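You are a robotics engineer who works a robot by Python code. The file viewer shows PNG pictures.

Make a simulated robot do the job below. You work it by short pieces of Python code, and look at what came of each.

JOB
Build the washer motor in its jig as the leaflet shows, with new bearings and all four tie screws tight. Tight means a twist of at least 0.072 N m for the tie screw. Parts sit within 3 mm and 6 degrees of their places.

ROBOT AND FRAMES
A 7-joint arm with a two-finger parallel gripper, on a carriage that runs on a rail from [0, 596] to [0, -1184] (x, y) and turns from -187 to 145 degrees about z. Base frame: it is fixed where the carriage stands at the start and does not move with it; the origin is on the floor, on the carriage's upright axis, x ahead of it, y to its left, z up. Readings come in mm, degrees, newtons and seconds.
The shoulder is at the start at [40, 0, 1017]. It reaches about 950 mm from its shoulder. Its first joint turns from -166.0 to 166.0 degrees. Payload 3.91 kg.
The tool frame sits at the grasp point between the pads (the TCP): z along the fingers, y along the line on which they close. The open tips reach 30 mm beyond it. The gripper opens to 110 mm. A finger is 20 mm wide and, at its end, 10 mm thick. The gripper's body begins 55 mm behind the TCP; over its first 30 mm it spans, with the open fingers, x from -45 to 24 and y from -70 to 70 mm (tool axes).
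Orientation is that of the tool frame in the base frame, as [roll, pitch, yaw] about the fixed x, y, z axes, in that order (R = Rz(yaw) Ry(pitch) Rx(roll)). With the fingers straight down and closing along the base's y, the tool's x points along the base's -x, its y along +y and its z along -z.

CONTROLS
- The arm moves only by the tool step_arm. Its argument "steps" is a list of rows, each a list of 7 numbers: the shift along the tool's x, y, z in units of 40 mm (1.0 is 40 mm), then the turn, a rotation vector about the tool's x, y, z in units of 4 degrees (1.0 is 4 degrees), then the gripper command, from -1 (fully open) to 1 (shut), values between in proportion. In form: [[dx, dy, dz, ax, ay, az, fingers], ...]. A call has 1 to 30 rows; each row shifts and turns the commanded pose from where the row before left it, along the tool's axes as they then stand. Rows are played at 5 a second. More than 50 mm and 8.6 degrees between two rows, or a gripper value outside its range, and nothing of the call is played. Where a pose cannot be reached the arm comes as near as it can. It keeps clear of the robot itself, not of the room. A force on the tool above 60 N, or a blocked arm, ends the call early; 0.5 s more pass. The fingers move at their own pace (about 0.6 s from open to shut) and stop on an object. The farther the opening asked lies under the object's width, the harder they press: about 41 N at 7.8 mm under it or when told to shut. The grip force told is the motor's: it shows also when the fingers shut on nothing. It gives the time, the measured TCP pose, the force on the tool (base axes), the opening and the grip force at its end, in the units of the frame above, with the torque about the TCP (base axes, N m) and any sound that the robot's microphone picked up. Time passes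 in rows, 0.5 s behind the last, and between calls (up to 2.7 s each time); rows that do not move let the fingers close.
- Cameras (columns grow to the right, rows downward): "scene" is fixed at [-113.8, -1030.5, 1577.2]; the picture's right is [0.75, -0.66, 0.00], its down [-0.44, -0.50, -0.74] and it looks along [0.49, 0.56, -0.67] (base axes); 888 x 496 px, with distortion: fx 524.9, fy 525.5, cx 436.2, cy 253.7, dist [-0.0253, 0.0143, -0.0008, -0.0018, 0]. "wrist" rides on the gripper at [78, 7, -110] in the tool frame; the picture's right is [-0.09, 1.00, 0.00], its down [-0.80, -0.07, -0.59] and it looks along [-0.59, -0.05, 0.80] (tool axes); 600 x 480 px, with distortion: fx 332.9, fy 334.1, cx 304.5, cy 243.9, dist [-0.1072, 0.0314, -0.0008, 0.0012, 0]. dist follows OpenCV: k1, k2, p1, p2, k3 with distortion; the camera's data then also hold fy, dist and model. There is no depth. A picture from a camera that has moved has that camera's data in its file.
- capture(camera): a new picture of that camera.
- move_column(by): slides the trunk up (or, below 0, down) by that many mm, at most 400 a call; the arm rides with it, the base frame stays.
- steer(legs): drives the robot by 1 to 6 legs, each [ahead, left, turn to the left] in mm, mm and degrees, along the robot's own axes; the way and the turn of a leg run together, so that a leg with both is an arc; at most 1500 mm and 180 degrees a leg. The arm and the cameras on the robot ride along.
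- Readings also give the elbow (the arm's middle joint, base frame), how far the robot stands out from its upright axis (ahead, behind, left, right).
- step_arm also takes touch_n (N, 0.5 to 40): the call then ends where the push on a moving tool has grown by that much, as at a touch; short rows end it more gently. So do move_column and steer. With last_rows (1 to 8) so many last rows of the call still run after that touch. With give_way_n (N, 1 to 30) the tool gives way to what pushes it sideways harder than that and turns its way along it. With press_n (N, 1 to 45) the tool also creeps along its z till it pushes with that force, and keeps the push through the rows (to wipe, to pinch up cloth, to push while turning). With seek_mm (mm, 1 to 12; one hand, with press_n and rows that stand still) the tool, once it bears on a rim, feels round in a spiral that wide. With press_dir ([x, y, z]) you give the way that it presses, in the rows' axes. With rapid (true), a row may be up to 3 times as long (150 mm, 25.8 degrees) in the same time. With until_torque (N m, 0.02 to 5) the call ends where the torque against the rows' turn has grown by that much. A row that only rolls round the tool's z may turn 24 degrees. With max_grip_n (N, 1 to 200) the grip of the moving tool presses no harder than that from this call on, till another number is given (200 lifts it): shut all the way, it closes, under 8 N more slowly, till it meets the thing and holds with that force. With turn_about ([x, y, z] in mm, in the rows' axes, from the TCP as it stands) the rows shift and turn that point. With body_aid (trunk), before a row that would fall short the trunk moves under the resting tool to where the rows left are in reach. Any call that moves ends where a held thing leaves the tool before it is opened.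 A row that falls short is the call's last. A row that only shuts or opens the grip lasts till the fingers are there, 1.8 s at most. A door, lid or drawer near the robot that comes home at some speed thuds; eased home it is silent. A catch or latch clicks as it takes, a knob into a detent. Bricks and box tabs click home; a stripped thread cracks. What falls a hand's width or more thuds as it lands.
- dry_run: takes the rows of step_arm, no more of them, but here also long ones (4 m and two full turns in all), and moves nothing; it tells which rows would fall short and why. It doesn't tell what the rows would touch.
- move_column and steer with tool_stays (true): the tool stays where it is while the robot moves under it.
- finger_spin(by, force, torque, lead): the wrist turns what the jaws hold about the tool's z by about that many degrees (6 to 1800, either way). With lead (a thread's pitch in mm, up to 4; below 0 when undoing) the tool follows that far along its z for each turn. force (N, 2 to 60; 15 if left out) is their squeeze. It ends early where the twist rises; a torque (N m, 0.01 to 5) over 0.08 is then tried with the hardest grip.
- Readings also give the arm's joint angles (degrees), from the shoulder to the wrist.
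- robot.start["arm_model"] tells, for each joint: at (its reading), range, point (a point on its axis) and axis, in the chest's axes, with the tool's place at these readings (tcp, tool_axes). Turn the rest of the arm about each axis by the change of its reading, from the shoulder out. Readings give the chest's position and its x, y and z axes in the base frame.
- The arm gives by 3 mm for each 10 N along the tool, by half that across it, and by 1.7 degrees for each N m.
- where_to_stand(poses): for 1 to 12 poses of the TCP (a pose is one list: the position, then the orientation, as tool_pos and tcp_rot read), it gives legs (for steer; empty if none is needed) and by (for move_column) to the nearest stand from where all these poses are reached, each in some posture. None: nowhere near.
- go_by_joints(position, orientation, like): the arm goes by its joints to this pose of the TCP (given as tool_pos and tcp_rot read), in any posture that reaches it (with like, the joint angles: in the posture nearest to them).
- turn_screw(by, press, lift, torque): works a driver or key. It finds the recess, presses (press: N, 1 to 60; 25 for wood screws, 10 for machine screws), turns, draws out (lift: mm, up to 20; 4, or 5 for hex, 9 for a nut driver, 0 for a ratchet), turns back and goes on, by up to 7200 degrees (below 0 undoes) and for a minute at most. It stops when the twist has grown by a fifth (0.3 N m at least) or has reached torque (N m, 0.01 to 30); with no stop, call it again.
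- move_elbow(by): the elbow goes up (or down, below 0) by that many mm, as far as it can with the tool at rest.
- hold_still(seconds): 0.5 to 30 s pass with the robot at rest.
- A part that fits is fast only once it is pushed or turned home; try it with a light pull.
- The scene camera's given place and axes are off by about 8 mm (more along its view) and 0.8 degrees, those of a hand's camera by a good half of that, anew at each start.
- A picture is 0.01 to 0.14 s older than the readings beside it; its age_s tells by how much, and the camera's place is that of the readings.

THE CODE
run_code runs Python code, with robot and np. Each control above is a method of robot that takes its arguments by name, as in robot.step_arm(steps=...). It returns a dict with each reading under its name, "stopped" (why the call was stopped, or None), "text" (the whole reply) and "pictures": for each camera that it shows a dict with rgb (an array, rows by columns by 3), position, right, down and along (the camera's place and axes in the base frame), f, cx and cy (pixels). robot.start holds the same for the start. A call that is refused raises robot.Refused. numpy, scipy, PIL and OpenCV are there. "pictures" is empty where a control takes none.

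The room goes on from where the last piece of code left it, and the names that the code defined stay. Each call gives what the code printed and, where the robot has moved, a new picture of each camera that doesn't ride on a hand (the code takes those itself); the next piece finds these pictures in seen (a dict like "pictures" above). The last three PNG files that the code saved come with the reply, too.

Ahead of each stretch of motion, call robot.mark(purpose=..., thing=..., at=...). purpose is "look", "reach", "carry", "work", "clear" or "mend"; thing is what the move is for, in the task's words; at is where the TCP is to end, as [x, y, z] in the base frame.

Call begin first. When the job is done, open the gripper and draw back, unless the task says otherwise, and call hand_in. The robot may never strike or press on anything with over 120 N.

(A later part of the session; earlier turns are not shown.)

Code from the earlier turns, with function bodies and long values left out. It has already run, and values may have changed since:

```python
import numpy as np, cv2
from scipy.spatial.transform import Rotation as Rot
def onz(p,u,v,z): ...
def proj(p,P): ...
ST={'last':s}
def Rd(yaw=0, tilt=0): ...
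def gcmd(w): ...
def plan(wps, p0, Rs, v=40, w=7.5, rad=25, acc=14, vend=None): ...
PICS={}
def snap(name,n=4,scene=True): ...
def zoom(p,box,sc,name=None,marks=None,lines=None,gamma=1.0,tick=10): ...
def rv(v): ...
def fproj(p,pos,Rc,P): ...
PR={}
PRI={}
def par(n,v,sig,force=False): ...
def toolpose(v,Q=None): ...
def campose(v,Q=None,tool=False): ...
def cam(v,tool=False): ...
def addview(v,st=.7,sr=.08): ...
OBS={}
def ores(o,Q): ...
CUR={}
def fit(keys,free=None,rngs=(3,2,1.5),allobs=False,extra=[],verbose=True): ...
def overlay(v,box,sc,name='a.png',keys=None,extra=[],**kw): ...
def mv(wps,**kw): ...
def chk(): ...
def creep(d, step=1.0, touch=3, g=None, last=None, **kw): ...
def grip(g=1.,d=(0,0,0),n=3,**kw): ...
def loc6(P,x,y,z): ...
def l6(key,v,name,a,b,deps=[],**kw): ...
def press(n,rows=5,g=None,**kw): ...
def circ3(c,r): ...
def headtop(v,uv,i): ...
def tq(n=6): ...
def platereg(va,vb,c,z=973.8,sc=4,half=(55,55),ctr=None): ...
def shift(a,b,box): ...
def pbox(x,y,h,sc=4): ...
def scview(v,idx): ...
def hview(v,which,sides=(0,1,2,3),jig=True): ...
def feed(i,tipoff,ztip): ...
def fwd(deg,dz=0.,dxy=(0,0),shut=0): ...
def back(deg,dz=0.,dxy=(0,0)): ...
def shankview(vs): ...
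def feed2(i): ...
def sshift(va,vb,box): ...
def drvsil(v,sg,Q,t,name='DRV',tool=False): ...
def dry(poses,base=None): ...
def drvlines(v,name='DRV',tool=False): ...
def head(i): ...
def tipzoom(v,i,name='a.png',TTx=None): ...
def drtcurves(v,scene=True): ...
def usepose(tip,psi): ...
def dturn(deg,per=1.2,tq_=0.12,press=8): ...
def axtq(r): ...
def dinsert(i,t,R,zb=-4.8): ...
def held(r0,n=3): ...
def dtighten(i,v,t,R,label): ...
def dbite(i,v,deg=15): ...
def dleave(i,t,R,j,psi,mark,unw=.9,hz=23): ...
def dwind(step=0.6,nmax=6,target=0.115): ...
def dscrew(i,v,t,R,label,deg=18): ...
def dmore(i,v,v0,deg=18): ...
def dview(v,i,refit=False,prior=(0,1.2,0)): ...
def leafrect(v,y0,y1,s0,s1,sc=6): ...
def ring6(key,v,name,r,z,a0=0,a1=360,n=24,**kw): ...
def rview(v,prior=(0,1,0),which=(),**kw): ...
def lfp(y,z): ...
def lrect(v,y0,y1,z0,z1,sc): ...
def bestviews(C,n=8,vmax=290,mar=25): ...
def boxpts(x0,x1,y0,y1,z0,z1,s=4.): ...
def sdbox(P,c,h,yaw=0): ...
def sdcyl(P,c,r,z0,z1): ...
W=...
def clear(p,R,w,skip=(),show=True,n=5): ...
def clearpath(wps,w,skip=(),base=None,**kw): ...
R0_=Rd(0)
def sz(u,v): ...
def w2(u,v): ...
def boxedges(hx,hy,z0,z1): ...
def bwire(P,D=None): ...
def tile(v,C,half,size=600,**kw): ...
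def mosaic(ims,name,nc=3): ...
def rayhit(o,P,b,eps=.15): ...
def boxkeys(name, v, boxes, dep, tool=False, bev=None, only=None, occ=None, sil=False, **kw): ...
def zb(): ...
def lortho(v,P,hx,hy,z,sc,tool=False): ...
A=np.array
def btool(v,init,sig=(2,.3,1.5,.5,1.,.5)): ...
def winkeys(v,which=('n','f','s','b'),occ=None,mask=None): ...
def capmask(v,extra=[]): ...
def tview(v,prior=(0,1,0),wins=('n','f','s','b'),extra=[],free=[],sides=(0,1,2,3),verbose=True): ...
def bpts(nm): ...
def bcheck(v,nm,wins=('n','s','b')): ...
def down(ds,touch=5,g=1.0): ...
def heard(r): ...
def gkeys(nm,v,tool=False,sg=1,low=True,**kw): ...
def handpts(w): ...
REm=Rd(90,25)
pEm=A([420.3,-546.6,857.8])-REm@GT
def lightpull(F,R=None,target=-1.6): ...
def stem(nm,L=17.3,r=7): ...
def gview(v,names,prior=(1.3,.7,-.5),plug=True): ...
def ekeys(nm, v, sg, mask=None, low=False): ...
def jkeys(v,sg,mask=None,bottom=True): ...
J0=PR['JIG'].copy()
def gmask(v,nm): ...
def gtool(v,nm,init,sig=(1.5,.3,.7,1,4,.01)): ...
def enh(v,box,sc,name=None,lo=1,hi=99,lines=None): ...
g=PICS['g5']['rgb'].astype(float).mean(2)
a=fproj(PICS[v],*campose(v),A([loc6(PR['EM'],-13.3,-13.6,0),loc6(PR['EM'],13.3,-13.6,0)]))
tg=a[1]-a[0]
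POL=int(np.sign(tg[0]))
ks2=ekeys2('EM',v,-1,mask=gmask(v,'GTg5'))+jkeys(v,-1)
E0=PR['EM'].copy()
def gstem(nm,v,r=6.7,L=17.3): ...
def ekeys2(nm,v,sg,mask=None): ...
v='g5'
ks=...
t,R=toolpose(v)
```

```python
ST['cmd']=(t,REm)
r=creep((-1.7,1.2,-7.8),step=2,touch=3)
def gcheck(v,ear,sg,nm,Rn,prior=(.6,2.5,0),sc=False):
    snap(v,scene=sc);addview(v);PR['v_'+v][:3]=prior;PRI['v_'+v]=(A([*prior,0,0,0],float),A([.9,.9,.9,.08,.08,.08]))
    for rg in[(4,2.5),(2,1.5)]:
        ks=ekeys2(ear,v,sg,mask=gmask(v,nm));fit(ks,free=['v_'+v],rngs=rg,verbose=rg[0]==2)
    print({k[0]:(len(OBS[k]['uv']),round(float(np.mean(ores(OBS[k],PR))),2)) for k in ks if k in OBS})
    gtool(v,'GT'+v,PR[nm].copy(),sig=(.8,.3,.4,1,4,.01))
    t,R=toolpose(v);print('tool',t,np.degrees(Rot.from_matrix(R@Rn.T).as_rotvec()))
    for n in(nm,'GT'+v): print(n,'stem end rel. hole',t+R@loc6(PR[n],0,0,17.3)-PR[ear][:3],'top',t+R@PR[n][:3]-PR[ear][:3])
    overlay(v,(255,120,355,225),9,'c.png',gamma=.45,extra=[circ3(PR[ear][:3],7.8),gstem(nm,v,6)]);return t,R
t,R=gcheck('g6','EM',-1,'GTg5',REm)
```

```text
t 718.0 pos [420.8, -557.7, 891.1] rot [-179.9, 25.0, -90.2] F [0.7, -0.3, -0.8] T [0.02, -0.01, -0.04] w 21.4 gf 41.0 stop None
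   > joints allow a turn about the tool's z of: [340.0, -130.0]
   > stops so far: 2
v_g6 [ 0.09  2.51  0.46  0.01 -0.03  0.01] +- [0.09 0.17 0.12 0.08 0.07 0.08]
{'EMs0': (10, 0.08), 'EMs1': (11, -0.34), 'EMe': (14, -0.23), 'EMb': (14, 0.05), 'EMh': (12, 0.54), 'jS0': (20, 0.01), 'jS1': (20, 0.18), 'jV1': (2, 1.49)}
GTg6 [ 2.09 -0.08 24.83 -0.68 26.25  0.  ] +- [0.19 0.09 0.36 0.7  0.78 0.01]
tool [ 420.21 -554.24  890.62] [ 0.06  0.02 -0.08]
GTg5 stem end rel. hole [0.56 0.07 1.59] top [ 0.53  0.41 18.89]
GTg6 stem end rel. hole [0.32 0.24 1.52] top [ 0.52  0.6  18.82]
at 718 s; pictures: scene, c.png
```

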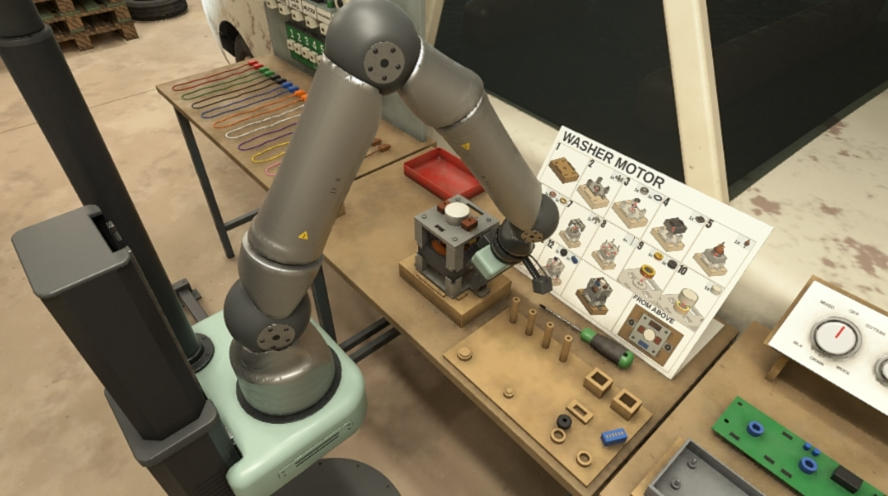

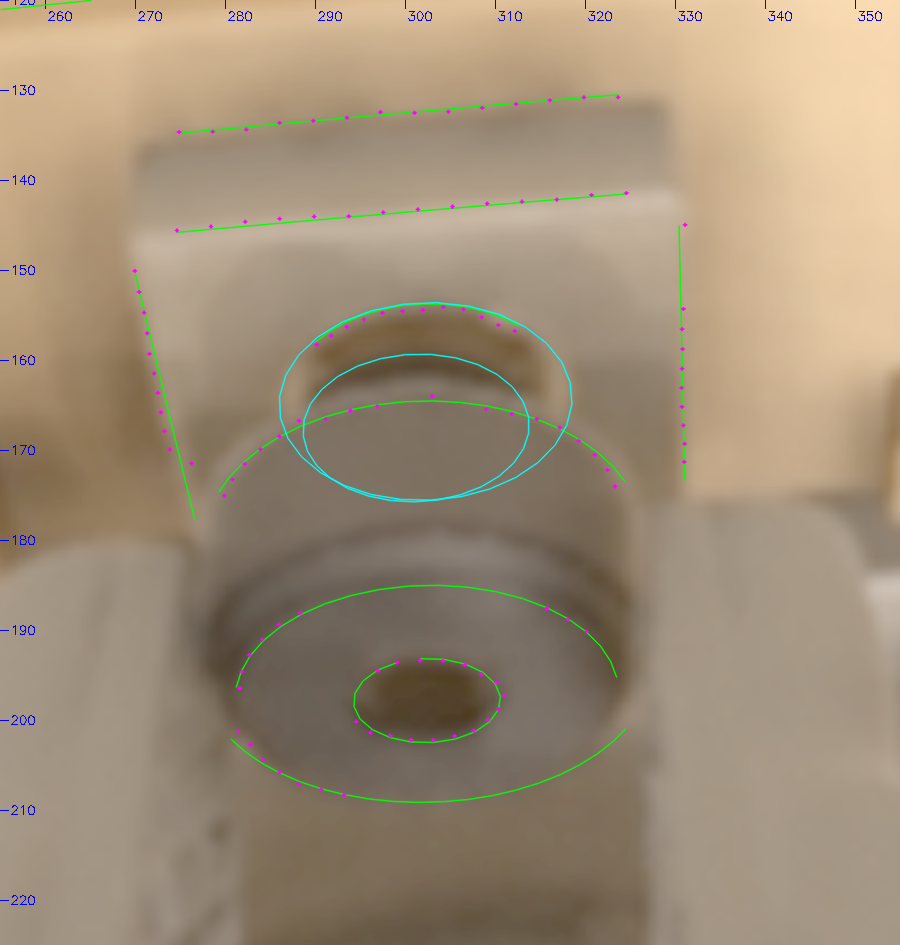

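```python
ST['cmd']=(t,REm)
r=down([(-0.35,-0.15,-1.0)]+[1.3]*5,touch=4);print(heard(r))
if not r['stopped']:
    robot.mark(purpose='work',thing='grommet',at=[float(x) for x in pEm])
    r=press(9,rows=7,press_dir=[float(x) for x in REm.T@A([0,0,-1.])]);print(heard(r))
t,R=gcheck('g7','EM',-1,'GTg5',REm)
```

```text
t 719.6 pos [420.4, -558.0, 883.6] rot [-180.0, 25.1, -90.2] F [-0.6, -0.2, -0.5] T [-0.01, 0.0, 0.0] w 21.4 gf 40.5 stop None
   > joints allow a turn about the tool's z of: [340.0, -120.0]
   > stops so far: 2
[]
t 721.1 pos [419.8, -556.8, 882.0] rot [-179.8, 25.3, -90.1] F [-0.6, 1.1, 7.6] T [0.06, -0.03, 0.02] w 21.4 gf 41.0 stop None
   > mean force: [-0.8, 0.71, 6.5]
   > joints allow a turn about the tool's z of: [340.0, -120.0]
   > heard: snap
   > stops so far: 2
['heard: snap']
v_g7 [-0.92  2.92 -0.72  0.05 -0.04  0.03] +- [0.08 0.15 0.11 0.08 0.07 0.08]
{'EMs0': (6, -0.13), 'EMs1': (6, 0.02), 'EMe': (10, 0.39), 'EMb': (13, 0.91), 'jS0': (20, 0.04), 'jS1': (20, 0.42), 'jV1': (10, 0.32)}
GTg7 [ 2.26 -0.17 24.66 -0.19 25.87  0.  ] +- [0.2  0.1  0.37 0.66 0.59 0.01]
tool [ 419.39 -552.92  881.71] [ 0.26 -0.23  0.04]
GTg5 stem end rel. hole [-0.09  1.53 -7.29] top [-0.2   1.81 10.01]
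GTg7 stem end rel. hole [-0.11  1.59 -7.28] top [-0.12  1.78 10.02]
at 721 s; pictures: scene, c.png
```

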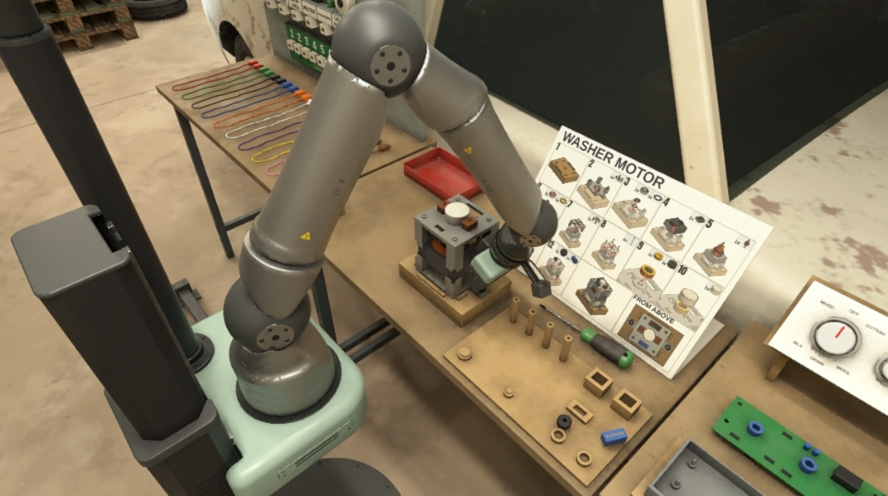

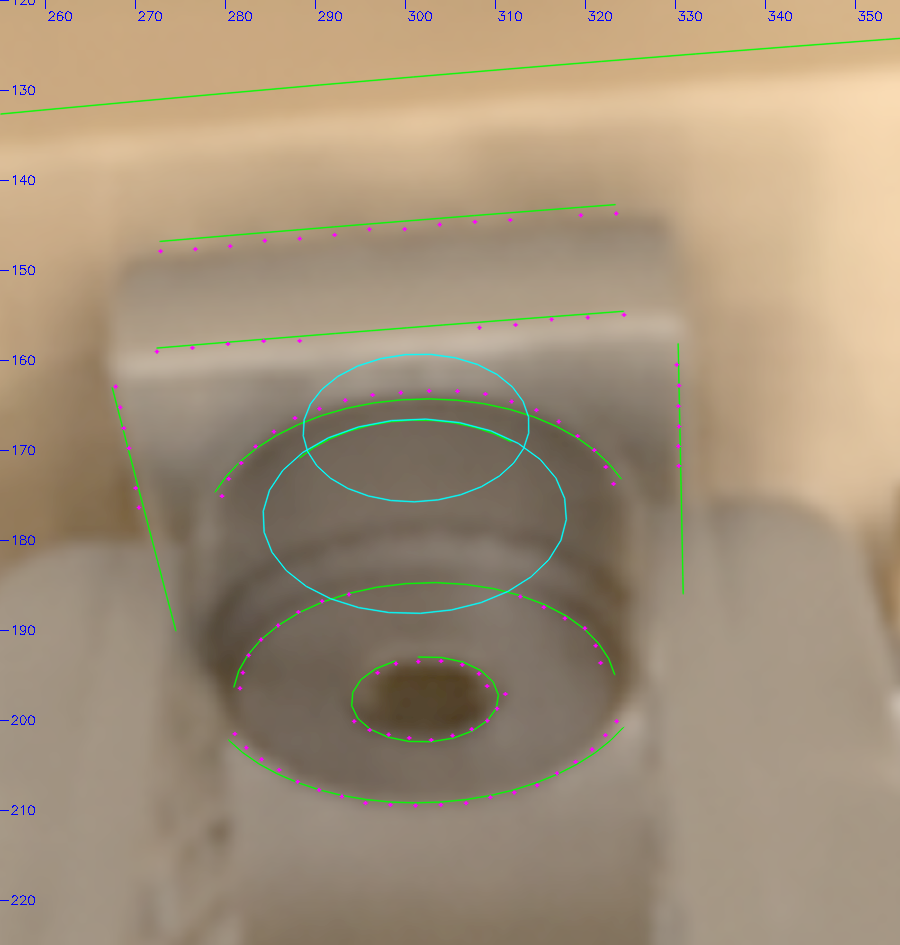

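```python
ST['cmd']=(t,REm)
r=lightpull(7.6,R=REm)
t,R=gcheck('g8','EM',-1,'GTg5',REm,prior=(0,2.2,-.3))
```

```text
up 2.05 [-0.42, 0.33, 2.97] 21.9 []
  up 1.55 [0.3, 0.25, 0.24] 22.2 []
  up 0.63 [0.26, -0.39, -3.32] 22.2 []
v_g8 [-0.22  2.83  0.69  0.05 -0.04  0.03] +- [0.09 0.14 0.11 0.08 0.07 0.08]
{'EMs0': (5, 0.05), 'EMs1': (7, 0.04), 'EMe': (9, 0.22), 'EMb': (14, 0.8), 'jS0': (20, 0.02), 'jS1': (20, 0.66), 'jV1': (10, 0.29)}
GTg8 [ 2.26 -0.1  24.65 -0.18 25.7   0.  ] +- [0.2  0.09 0.37 0.66 0.59 0.01]
tool [ 419.34 -552.87  881.56] [ 0.19 -0.23 -0.42]
GTg5 stem end rel. hole [-0.08  1.53 -7.45] top [-0.19  1.83  9.85]
GTg8 stem end rel. hole [-0.17  1.64 -7.43] top [-0.18  1.8   9.87]
at 724 s; pictures: scene, c.png
```

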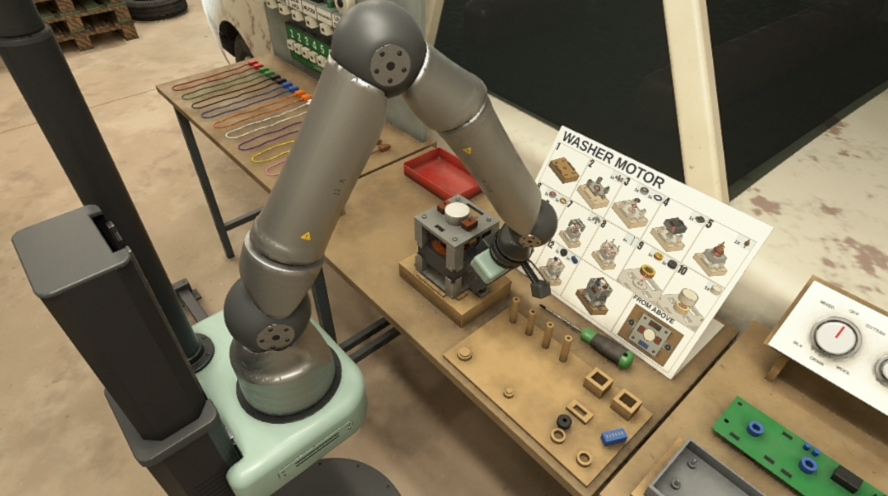

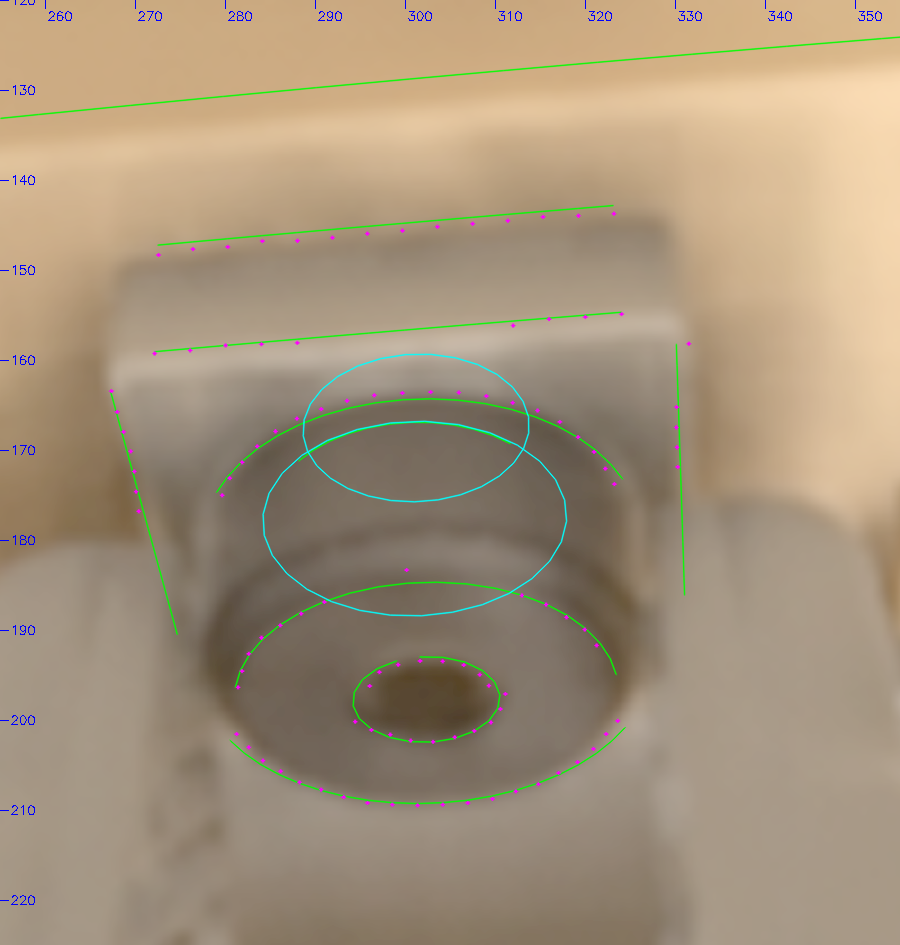

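```python
W['gm']=lambda P:sdcyl(P,(419.8,-545.6),11.4,848,858.4)
RP=Rd(90+PR['PL'][5]);pP=A([PR['PL'][0],PR['PL'][1],848.2])
robot.mark(purpose='clear',thing='grommet',at=[419.4,-573,925])
r=grip(gcmd(32),n=3);h=heard(r);print(h)
if not h:
    t,R=gcheck('g9','EM',-1,'GTg5',REm,prior=(0,2.2,-.3));ST['cmd']=(t,REm)
    wp=[(t+[0,-22,46],REm),(A([402,-690,948.]),Rd(80,15)),(pP+[1,.5,70],RP),(pP+[1,.5,22],RP)]
    clearpath(wp,32,rad=[25,60,35])
    robot.mark(purpose='reach',thing='plug',at=[float(x) for x in pP])
    r=mv(wp,rad=[25,60,35],v=40,w_open=48,gat=1.3,max_grip_n=200);print(heard(r))
    snap('p1');chk()
    t,R=gview('p1',['G1'],prior=(1,.5,-.5));print(t,pP-t,np.degrees(Rot.from_matrix(R@RP.T).as_rotvec()))
    overlay('p1',(200,90,460,290),5,'a.png')
```

```text
t 724.9 pos [419.4, -556.5, 883.2] rot [-179.8, 25.3, -90.4] F [1.0, 0.3, 0.2] T [-0.06, -0.02, -0.01] w 32.1 gf 0.1 stop None
   > mean force: [-0.26, -0.08, -0.67]
   > joints allow a turn about the tool's z of: [340.0, -120.0]
   > stops so far: 2
[]
v_g9 [ 1.05  1.11  1.55 -0.02  0.01  0.02] +- [0.1  0.14 0.13 0.08 0.07 0.08]
{'EMs0': (3, 0.67), 'EMs1': (9, 0.14), 'EMe': (13, -0.2), 'EMb': (14, 0.09), 'jS1': (20, -0.01), 'jV0': (14, 0.13)}
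GTg9 [ 3.11 -0.07 24.8  -0.12 26.55  0.  ] +- [0.19 0.08 0.37 0.64 0.68 0.01]
tool [ 418.86 -554.95  884.15] [ 0.23 -0.14 -0.38]
GTg5 stem end rel. hole [-0.63 -0.52 -4.85] top [-0.71 -0.23 12.45]
GTg9 stem end rel. hole [-0.72 -1.38 -5.33] top [-0.73 -0.98 11.97]
   gm (7.4, 'tip', [419.0, -559.0, 894.0])
   motor (8.8, 'tip', [419.0, -559.0, 894.0])
   plug (9.0, 'tip', [368.0, -893.0, 870.0])
   ears (13.9, 'tip', [419.0, -559.0, 894.0])
   jig (22.2, 'tip', [419.0, -559.0, 894.0])
   boxes (23.9, 'tip', [368.0, -893.0, 870.0])
t 728.1 pos [367.4, -893.8, 869.5] rot [-179.9, 0.2, -118.1] F [-0.4, 0.2, 0.0] T [0.0, 0.0, 0.01] w 48.1 gf 0.1 stop None
   > joints allow a turn about the tool's z of: [330.0, -110.0]
   > stops so far: 2
[]
  cmd [ 368.41 -893.31  870.2 ] pic-cmd [-1.81 -0.29 -3.44] rot [ 0.14 -0.   -0.18] read-cmd [-1.01 -0.49 -0.7 ]
v_p1 [ 1.19  0.98 -0.29 -0.   -0.01  0.01] +- [0.11 0.14 0.32 0.08 0.08 0.08]
[ 367.79 -892.62  866.48] [ -0.38  -1.19 -18.28] [ 0.14 -0.01 -0.17]
at 728 s; pictures: scene, c.png, a.png
```

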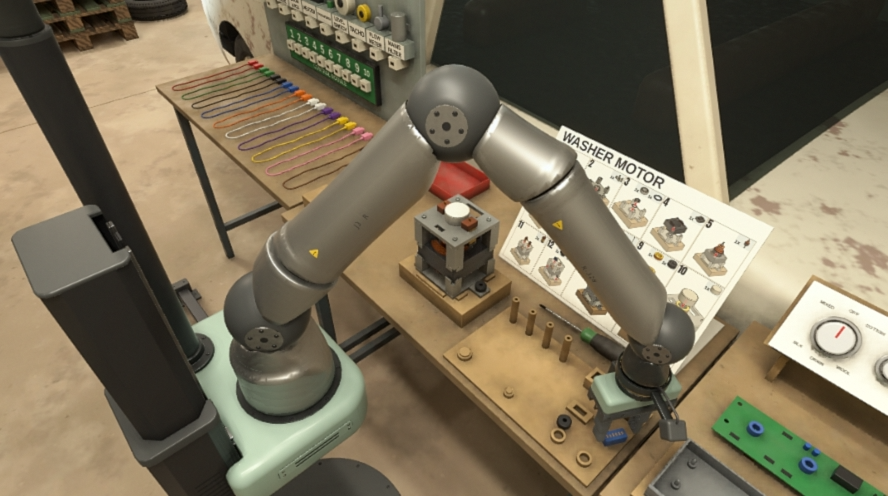

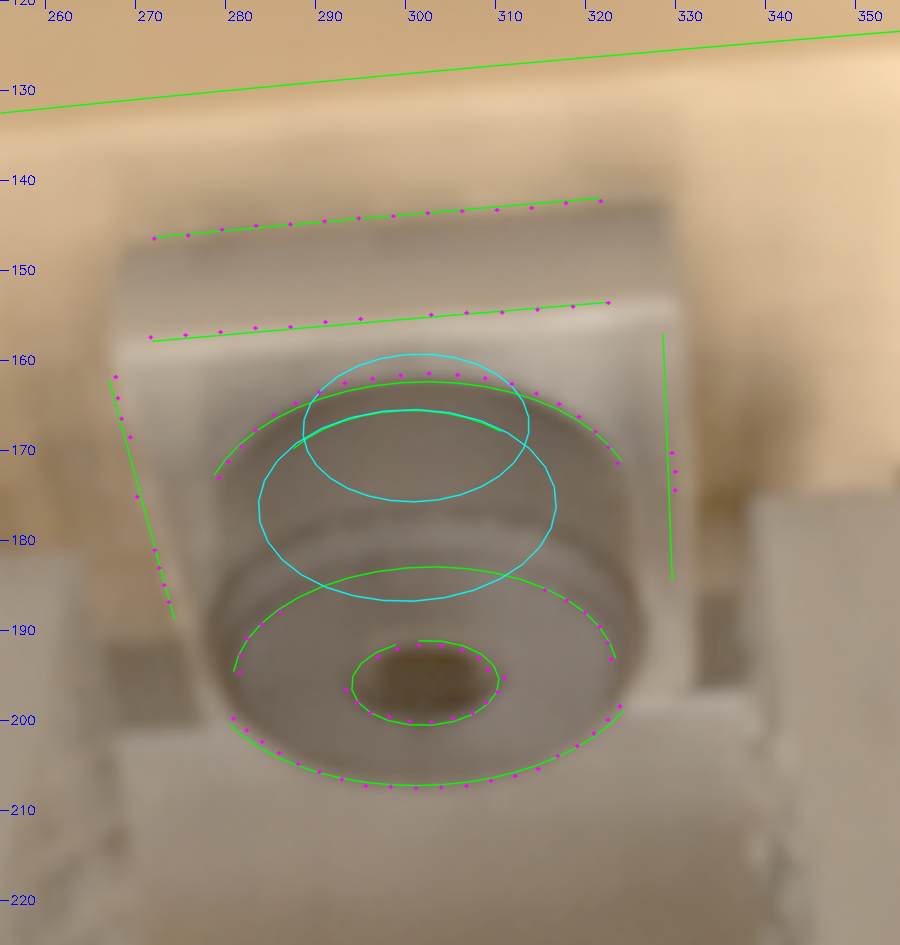

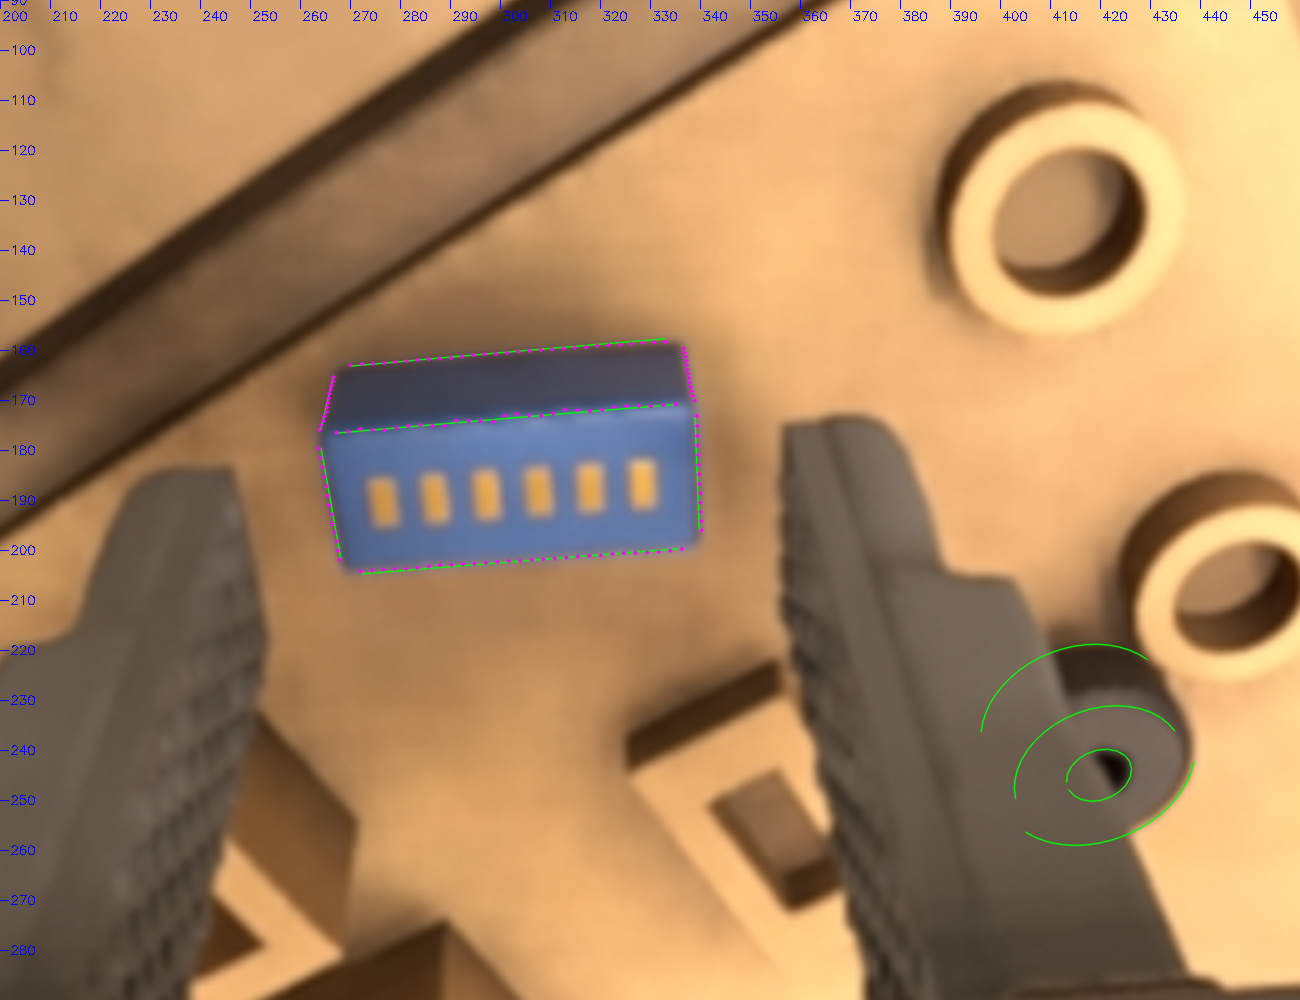

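```python
ST['cmd']=(t,RP)
r=mv([(pP,RP)],v=12,w_open=44)
r=grip(1.0,n=3)
snap('p2',scene=False);chk()
PBT=[lambda Q:(Q['PD'][1],Q['PD'][0],0,Q['PD'][2])]
def ptool(v,init,sig=(2,.3,1.2,.5,1.,.5)):
    if 'v_'+v not in PR: addview(v)
    nm='PT'+v;par(nm,init,np.array(sig),force=True)
    for rg in[(4,2.5),(2,1.5)]:
        ks=boxkeys(nm,v,PBT,['PD'],tool=True,bev=[.8],mask='none')
        for k in list(ks):
            bi,ei=map(int,k[0].split('_e')[1].split('_'))
            if ei not in(0,1,6,7): ks.remove(k);CUR.pop(k);OBS.pop(k,None)
        fit(ks,free=[nm],rngs=rg,verbose=rg[0]==2)
    return nm,ks
nm,ks=ptool('p2',[0,0,17.2,0,0,0])
t,R=toolpose('p2');print('by kinematics',R.T@(PR['PL'][:3]-t-PR['v_p1'][:3]))
overlay('p2',(250,150,355,235),9,'a.png',keys=ks)
# tongue from the slanting views
for v,a,b in[('g1',(170.3,138.8),(207.8,136.2)),('g2',(170.3,147.3),(208.5,145.3)),('g3',(167,166),(207,164.3))]:
    print(v,[rv(PR['PL'][3:6]).T@(onz(cam(v),*q,808.2)-PR['PL'][:3]) for q in(a,b)])
```

```text
t 729.1 pos [365.7, -896.0, 849.3] rot [-179.9, 0.2, -118.1] F [-0.6, -0.1, 0.1] T [0.05, -0.03, -0.02] w 43.9 gf 0.0 stop None
   > joints allow a turn about the tool's z of: [330.0, -110.0]
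   > stops so far: 2
t 730.0 pos [365.8, -895.8, 849.3] rot [-179.9, 0.2, -118.1] F [-0.4, -0.1, 0.4] T [-0.01, 0.0, 0.02] w 34.7 gf 41.2 stop None
   > mean force: [0.15, 0.06, -0.04]
   > joints allow a turn about the tool's z of: [330.0, -110.0]
   > stops so far: 2
  cmd [ 367.41 -893.81  848.2 ] pic-cmd [ 0.7  -1.57  0.44] rot [ 0.1  -0.03 -0.32] read-cmd [-1.61 -1.99  1.1 ]
PTp2 [-0.58  0.   17.69  0.02 -0.5  -0.04] +- [0.37 0.3  0.63 0.45 0.45 0.33]
by kinematics [ 0.4   1.94 17.34]
g1 [array([ 10.29,  -3.13, -22.82]), array([ -9.34,  -2.66, -22.82])]
g2 [array([ 10.33,  -3.23, -22.82]), array([ -9.5 ,  -3.29, -22.82])]
g3 [array([ 10.32,  -2.99, -22.82]), array([ -9.35,  -2.81, -22.82])]
at 730 s; pictures: scene, a.png
```

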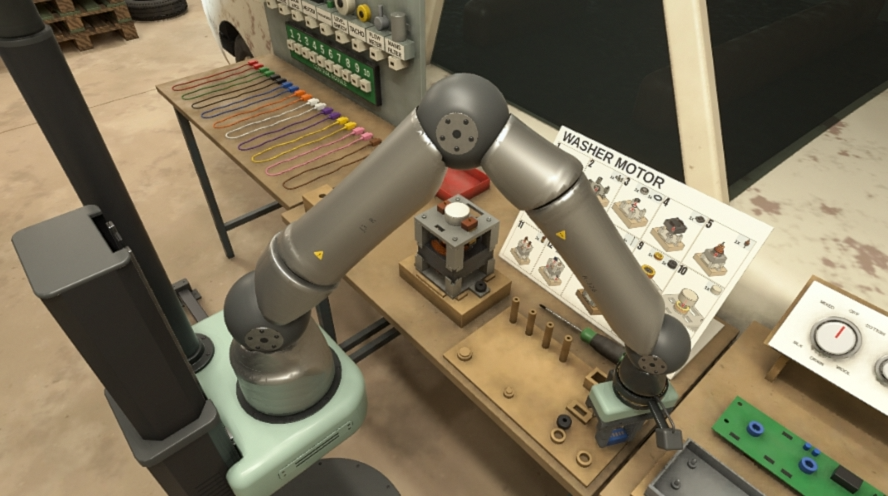

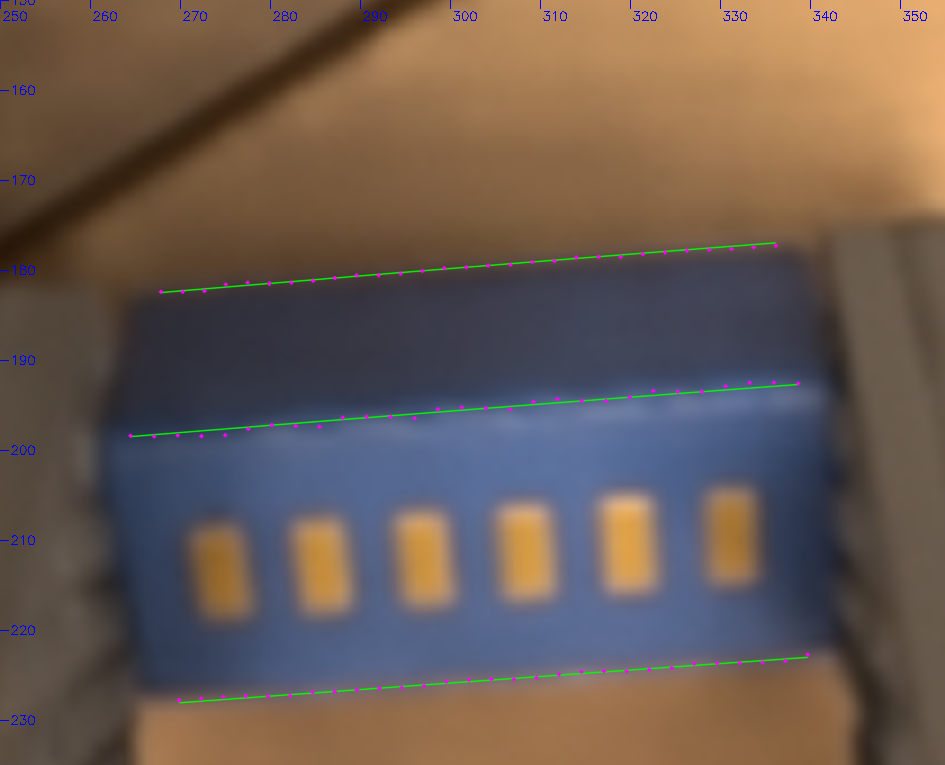

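```python
def blob(v,uv,rad=5.5):
    im=PICS[v]['rgb'].astype(float);s=im[...,0]-im[...,2];yy,xx=np.mgrid[:480,:600]
    c=np.array(uv,float)
    for _ in range(6):
        m=(np.abs(xx-c[0])<rad)&(np.abs(yy-c[1])<rad*1.7);lo,hi=np.percentile(s[m],10),np.percentile(s[m],95);w=np.clip((s-lo)/(hi-lo)-.3,0,.4)*m
        c=A([(w*xx).sum(),(w*yy).sum()])/w.sum()
    return c
for v in('p1','e1','e2'):
    L=[]
    for x in np.arange(-12.5,13,5):
        uv=blob(v,proj(cam(v),loc6(PR['PL'],x,0,0))[0],4.8);L.append(rv(PR['PL'][3:6]).T@(onz(cam(v),*uv,PR['PL'][2]+.1)-PR['PL'][:3]))
    L=A(L);print(v,'pitch',np.polyfit(range(6),L[:,0],1)[0],'centre',L.mean(0))
def pblob(v,nm,pitch):
    from scipy.optimize import least_squares
    c=cam(v,True);ys=(np.arange(6)-2.5)*pitch;U=A([blob(v,proj(c,loc6(PR[nm],0,y,0))[0]) for y in ys])
    f=lambda q:(proj(c,A([q+[0,y,-.1] for y in ys]))-U).ravel()
    s=least_squares(f,PR[nm][:3]);return s.x,np.abs(s.fun).max()
print(pblob('p2','PTp2',5.0))
```

```text
p1 pitch 4.990276853874109 centre [ 0.01 -0.    0.1 ]
e1 pitch 5.018308514942667 centre [ 0.2  -0.31  0.1 ]
e2 pitch 5.026224814056612 centre [ 0.38 -0.28  0.1 ]
(array([-0.42, -0.07, 17.19]), np.float64(0.13754334351844477))
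at 730 s; pictures: none, as the robot has not moved
```

```python
W.pop('plug');PR['PTp2'][:3]=(-.45,-.05,17.2);PR['PTp2'][3:]=0
p,_=ST['cmd']
wp=[(A([p[0],p[1],925.]),RP),(A([374,-590,1036.]),Rd(8)),(A([377.8,-473.0,1036.]),R0_),(A([377.8,-473.0,1022.]),R0_)]
clearpath(wp,35,rad=[45,50,12])
path,_=plan(wp,*ST['cmd'],v=10,w=3,rad=[45,50,12],acc=50);Pb=boxpts(-8.5,8,-18,18,17,40.5)
print(sorted((min(round(float(W[k](q+Pb@Rq.T).min()),1) for q,Rq in path),k) for k in('motor','top','heads','posts','bB','g1')))
robot.mark(purpose='carry',thing='plug',at=[378.3,-473,1006.8])
r=mv(wp,rad=[45,50,12],v=38);print(heard(r))
def ppts(nm): return A([loc6(PR[nm],a*8.6,b*18.4,z) for a in(-1,1) for b in(-1,1) for z in(0,16)])
def brpts(y): return A([[420.6+a*13.6,y+b*9.6,z] for a in(-1,1) for b in(-1,1) for z in(973,989)])
def pcheck(v,nm='PTp2',prior=(0.3,1.5,.4)):
    snap(v,scene=False)
    ks=tview(v,prior=prior,wins=('s',),extra=[(ppts(nm),True),(brpts(-506),False),(brpts(-440),False)])
    t,R=toolpose(v);print('tool',t,np.degrees(Rot.from_matrix(R@R0_.T).as_rotvec()))
    q,e=pblob(v,nm,5.0);print('in hand',q,e)
    print('tongue end rel. slot',t+R@(q+[0,0,23])-loc6(PR['RS2'],-41.88,0,0))
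    overlay(v,(160,90,440,300),5,'a.png');return t,R
t,R=pcheck('p3')
```

```text
top (14.4, 'tip', [378.0, -473.0, 1022.0])
   heads (16.8, 'tip', [378.0, -473.0, 1022.0])
   motor (18.0, 'tip', [378.0, -473.0, 1022.0])
   bB (20.1, 'tip', [378.0, -473.0, 1022.0])
   bA (20.4, 'tip', [378.0, -473.0, 1022.0])
   board (20.8, 'tip', [367.0, -894.0, 859.0])
[(7.5, 'motor'), (11.6, 'top'), (17.1, 'heads'), (22.0, 'bB'), (45.6, 'g1'), (77.2, 'posts')]
t 733.8 pos [380.1, -476.6, 1023.9] rot [179.7, 0.1, 179.7] F [-0.2, -0.7, 0.6] T [0.0, 0.01, 0.03] w 34.7 gf 41.1 stop None
   > joints allow a turn about the tool's z of: [160.0, -170.0]
   > stops so far: 2
[]
v_p3 [ 0.59  1.49  0.52  0.01 -0.    0.03] +- [0.13 0.1  0.21 0.08 0.08 0.07]
tool [ 379.92 -474.25 1023.98] [ 0.39 -0.08 -0.1 ]
in hand [-0.29 -0.12 16.89] 0.12641317701888966
tongue end rel. slot [ 1.51 -1.11 10.28]
at 734 s; pictures: scene, a.png
```

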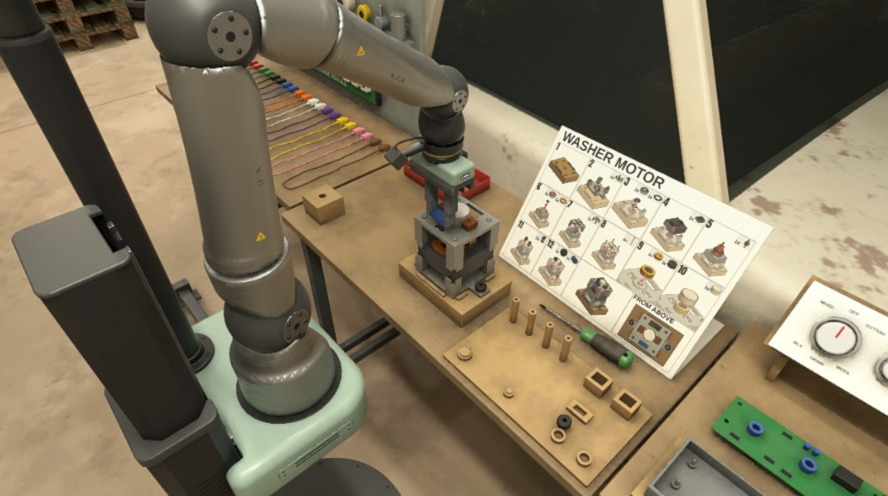

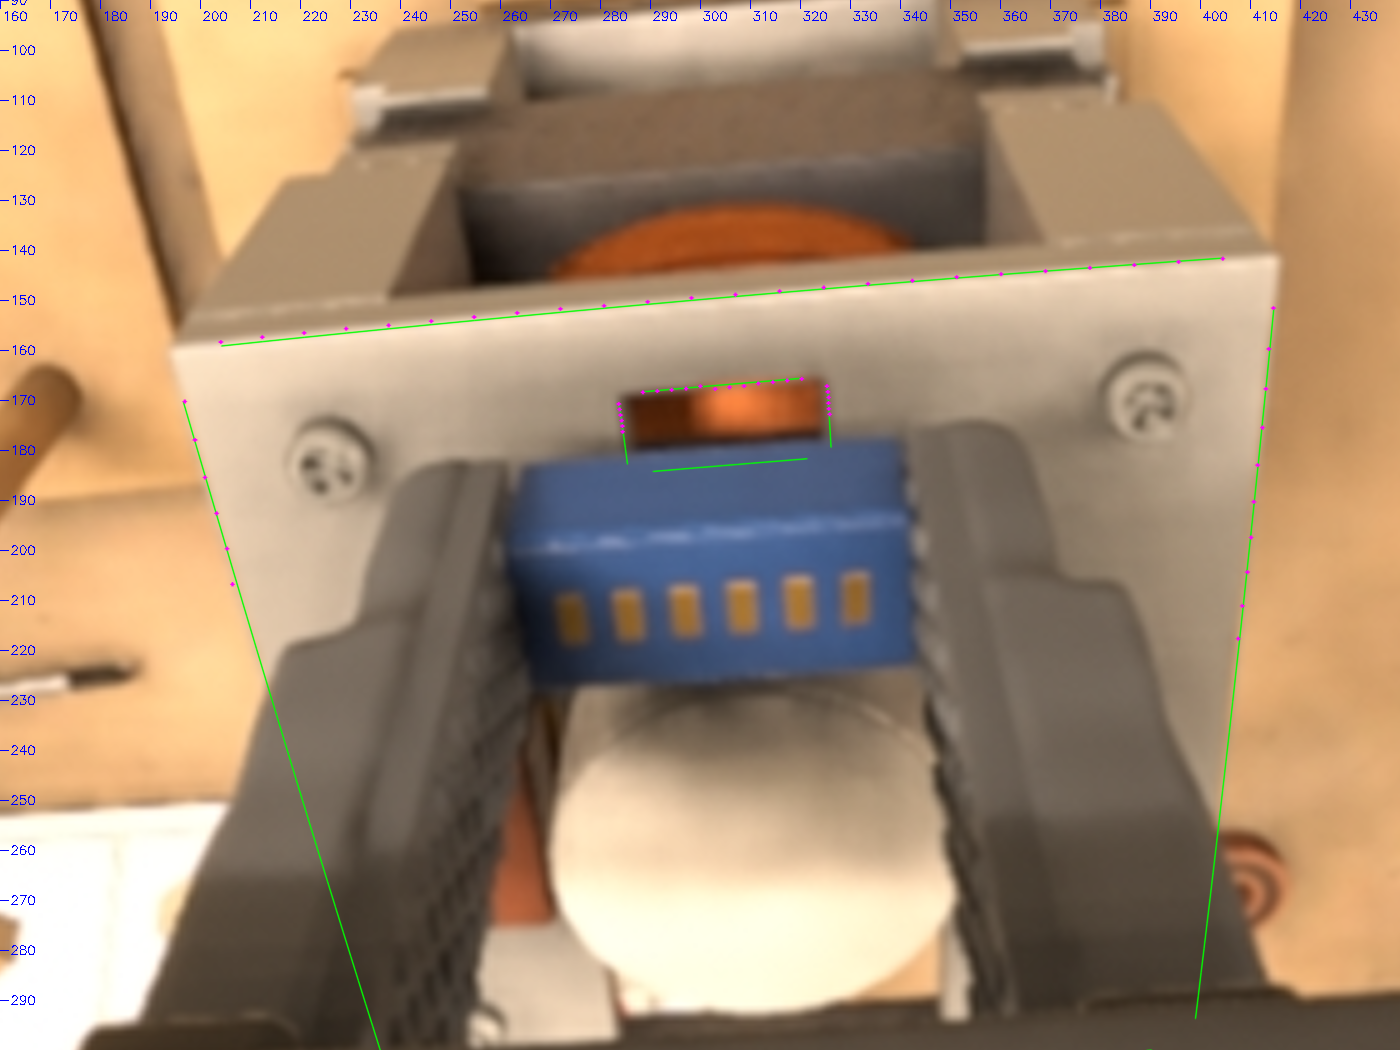

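```python
ST['cmd']=(t,R0_)
r=creep((-1.55,1.1,-8.2),step=2.1,touch=3)
t,R=pcheck('p4')
```

```text
t 735.2 pos [378.4, -476.2, 1016.8] rot [179.7, 0.1, 179.8] F [0.3, 0.6, -0.4] T [-0.01, -0.05, 0.02] w 34.7 gf 41.2 stop None
   > joints allow a turn about the tool's z of: [160.0, -170.0]
   > stops so far: 2
v_p4 [-0.19  1.94 -0.32  0.01  0.    0.04] +- [0.14 0.12 0.21 0.08 0.08 0.07]
tool [ 378.99 -473.29 1016.16] [ 0.38 -0.09  0.02]
in hand [-0.28 -0.12 16.88] 0.12665293901949326
tongue end rel. slot [ 0.59 -0.16  2.47]
at 735 s; pictures: scene, a.png
```

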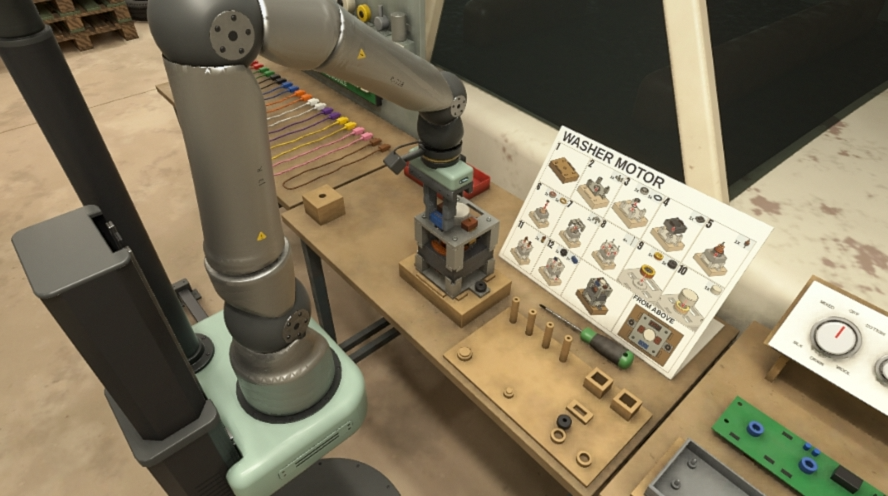

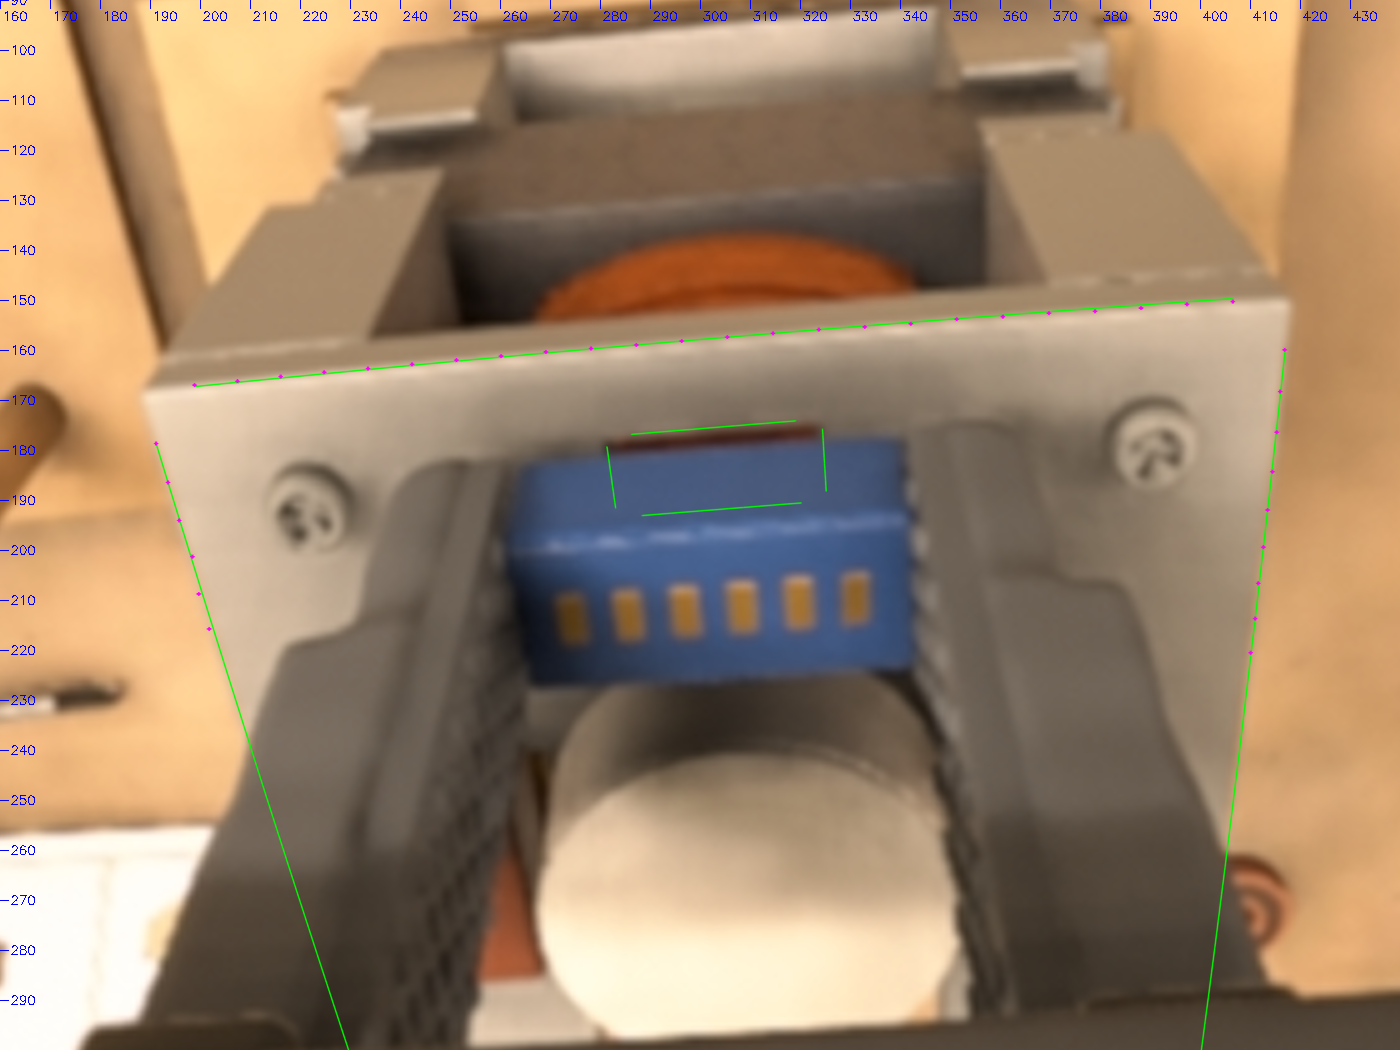

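```python
ST['cmd']=(t,R0_)
r=down([(-0.45,0.1,-1.0)]+[1.3]*5,touch=4);print(heard(r))
if not r['stopped']:
    robot.mark(purpose='work',thing='plug',at=[378.4,-473.1,1006.6])
    r=press(10,rows=7);print(heard(r))
t,R=pcheck('p5')
```

```text
t 736.7 pos [378.9, -475.2, 1009.5] rot [179.7, 0.0, 179.8] F [-0.2, -0.3, 0.6] T [-0.03, -0.03, 0.03] w 34.7 gf 41.2 stop None
   > joints allow a turn about the tool's z of: [160.0, -170.0]
   > stops so far: 2
[]
t 738.2 pos [378.2, -475.5, 1009.0] rot [180.0, 0.2, 179.8] F [-1.5, 0.3, 10.8] T [-0.17, 0.03, -0.03] w 34.7 gf 41.3 stop None
   > mean force: [-0.93, 0.16, 8.48]
   > joints allow a turn about the tool's z of: [160.0, -170.0]
   > heard: snap
   > stops so far: 2
['heard: snap']
v_p5 [ 0.12  1.42 -0.14  0.    0.    0.05] +- [0.14 0.11 0.2  0.08 0.08 0.07]
tool [ 378.52 -473.11 1007.5 ] [ 0.16 -0.26 -0.05]
in hand [-0.24 -0.11 16.82] 0.09691524981181487
tongue end rel. slot [ 0.19 -0.13 -6.13]
at 738 s; pictures: scene, a.png
```

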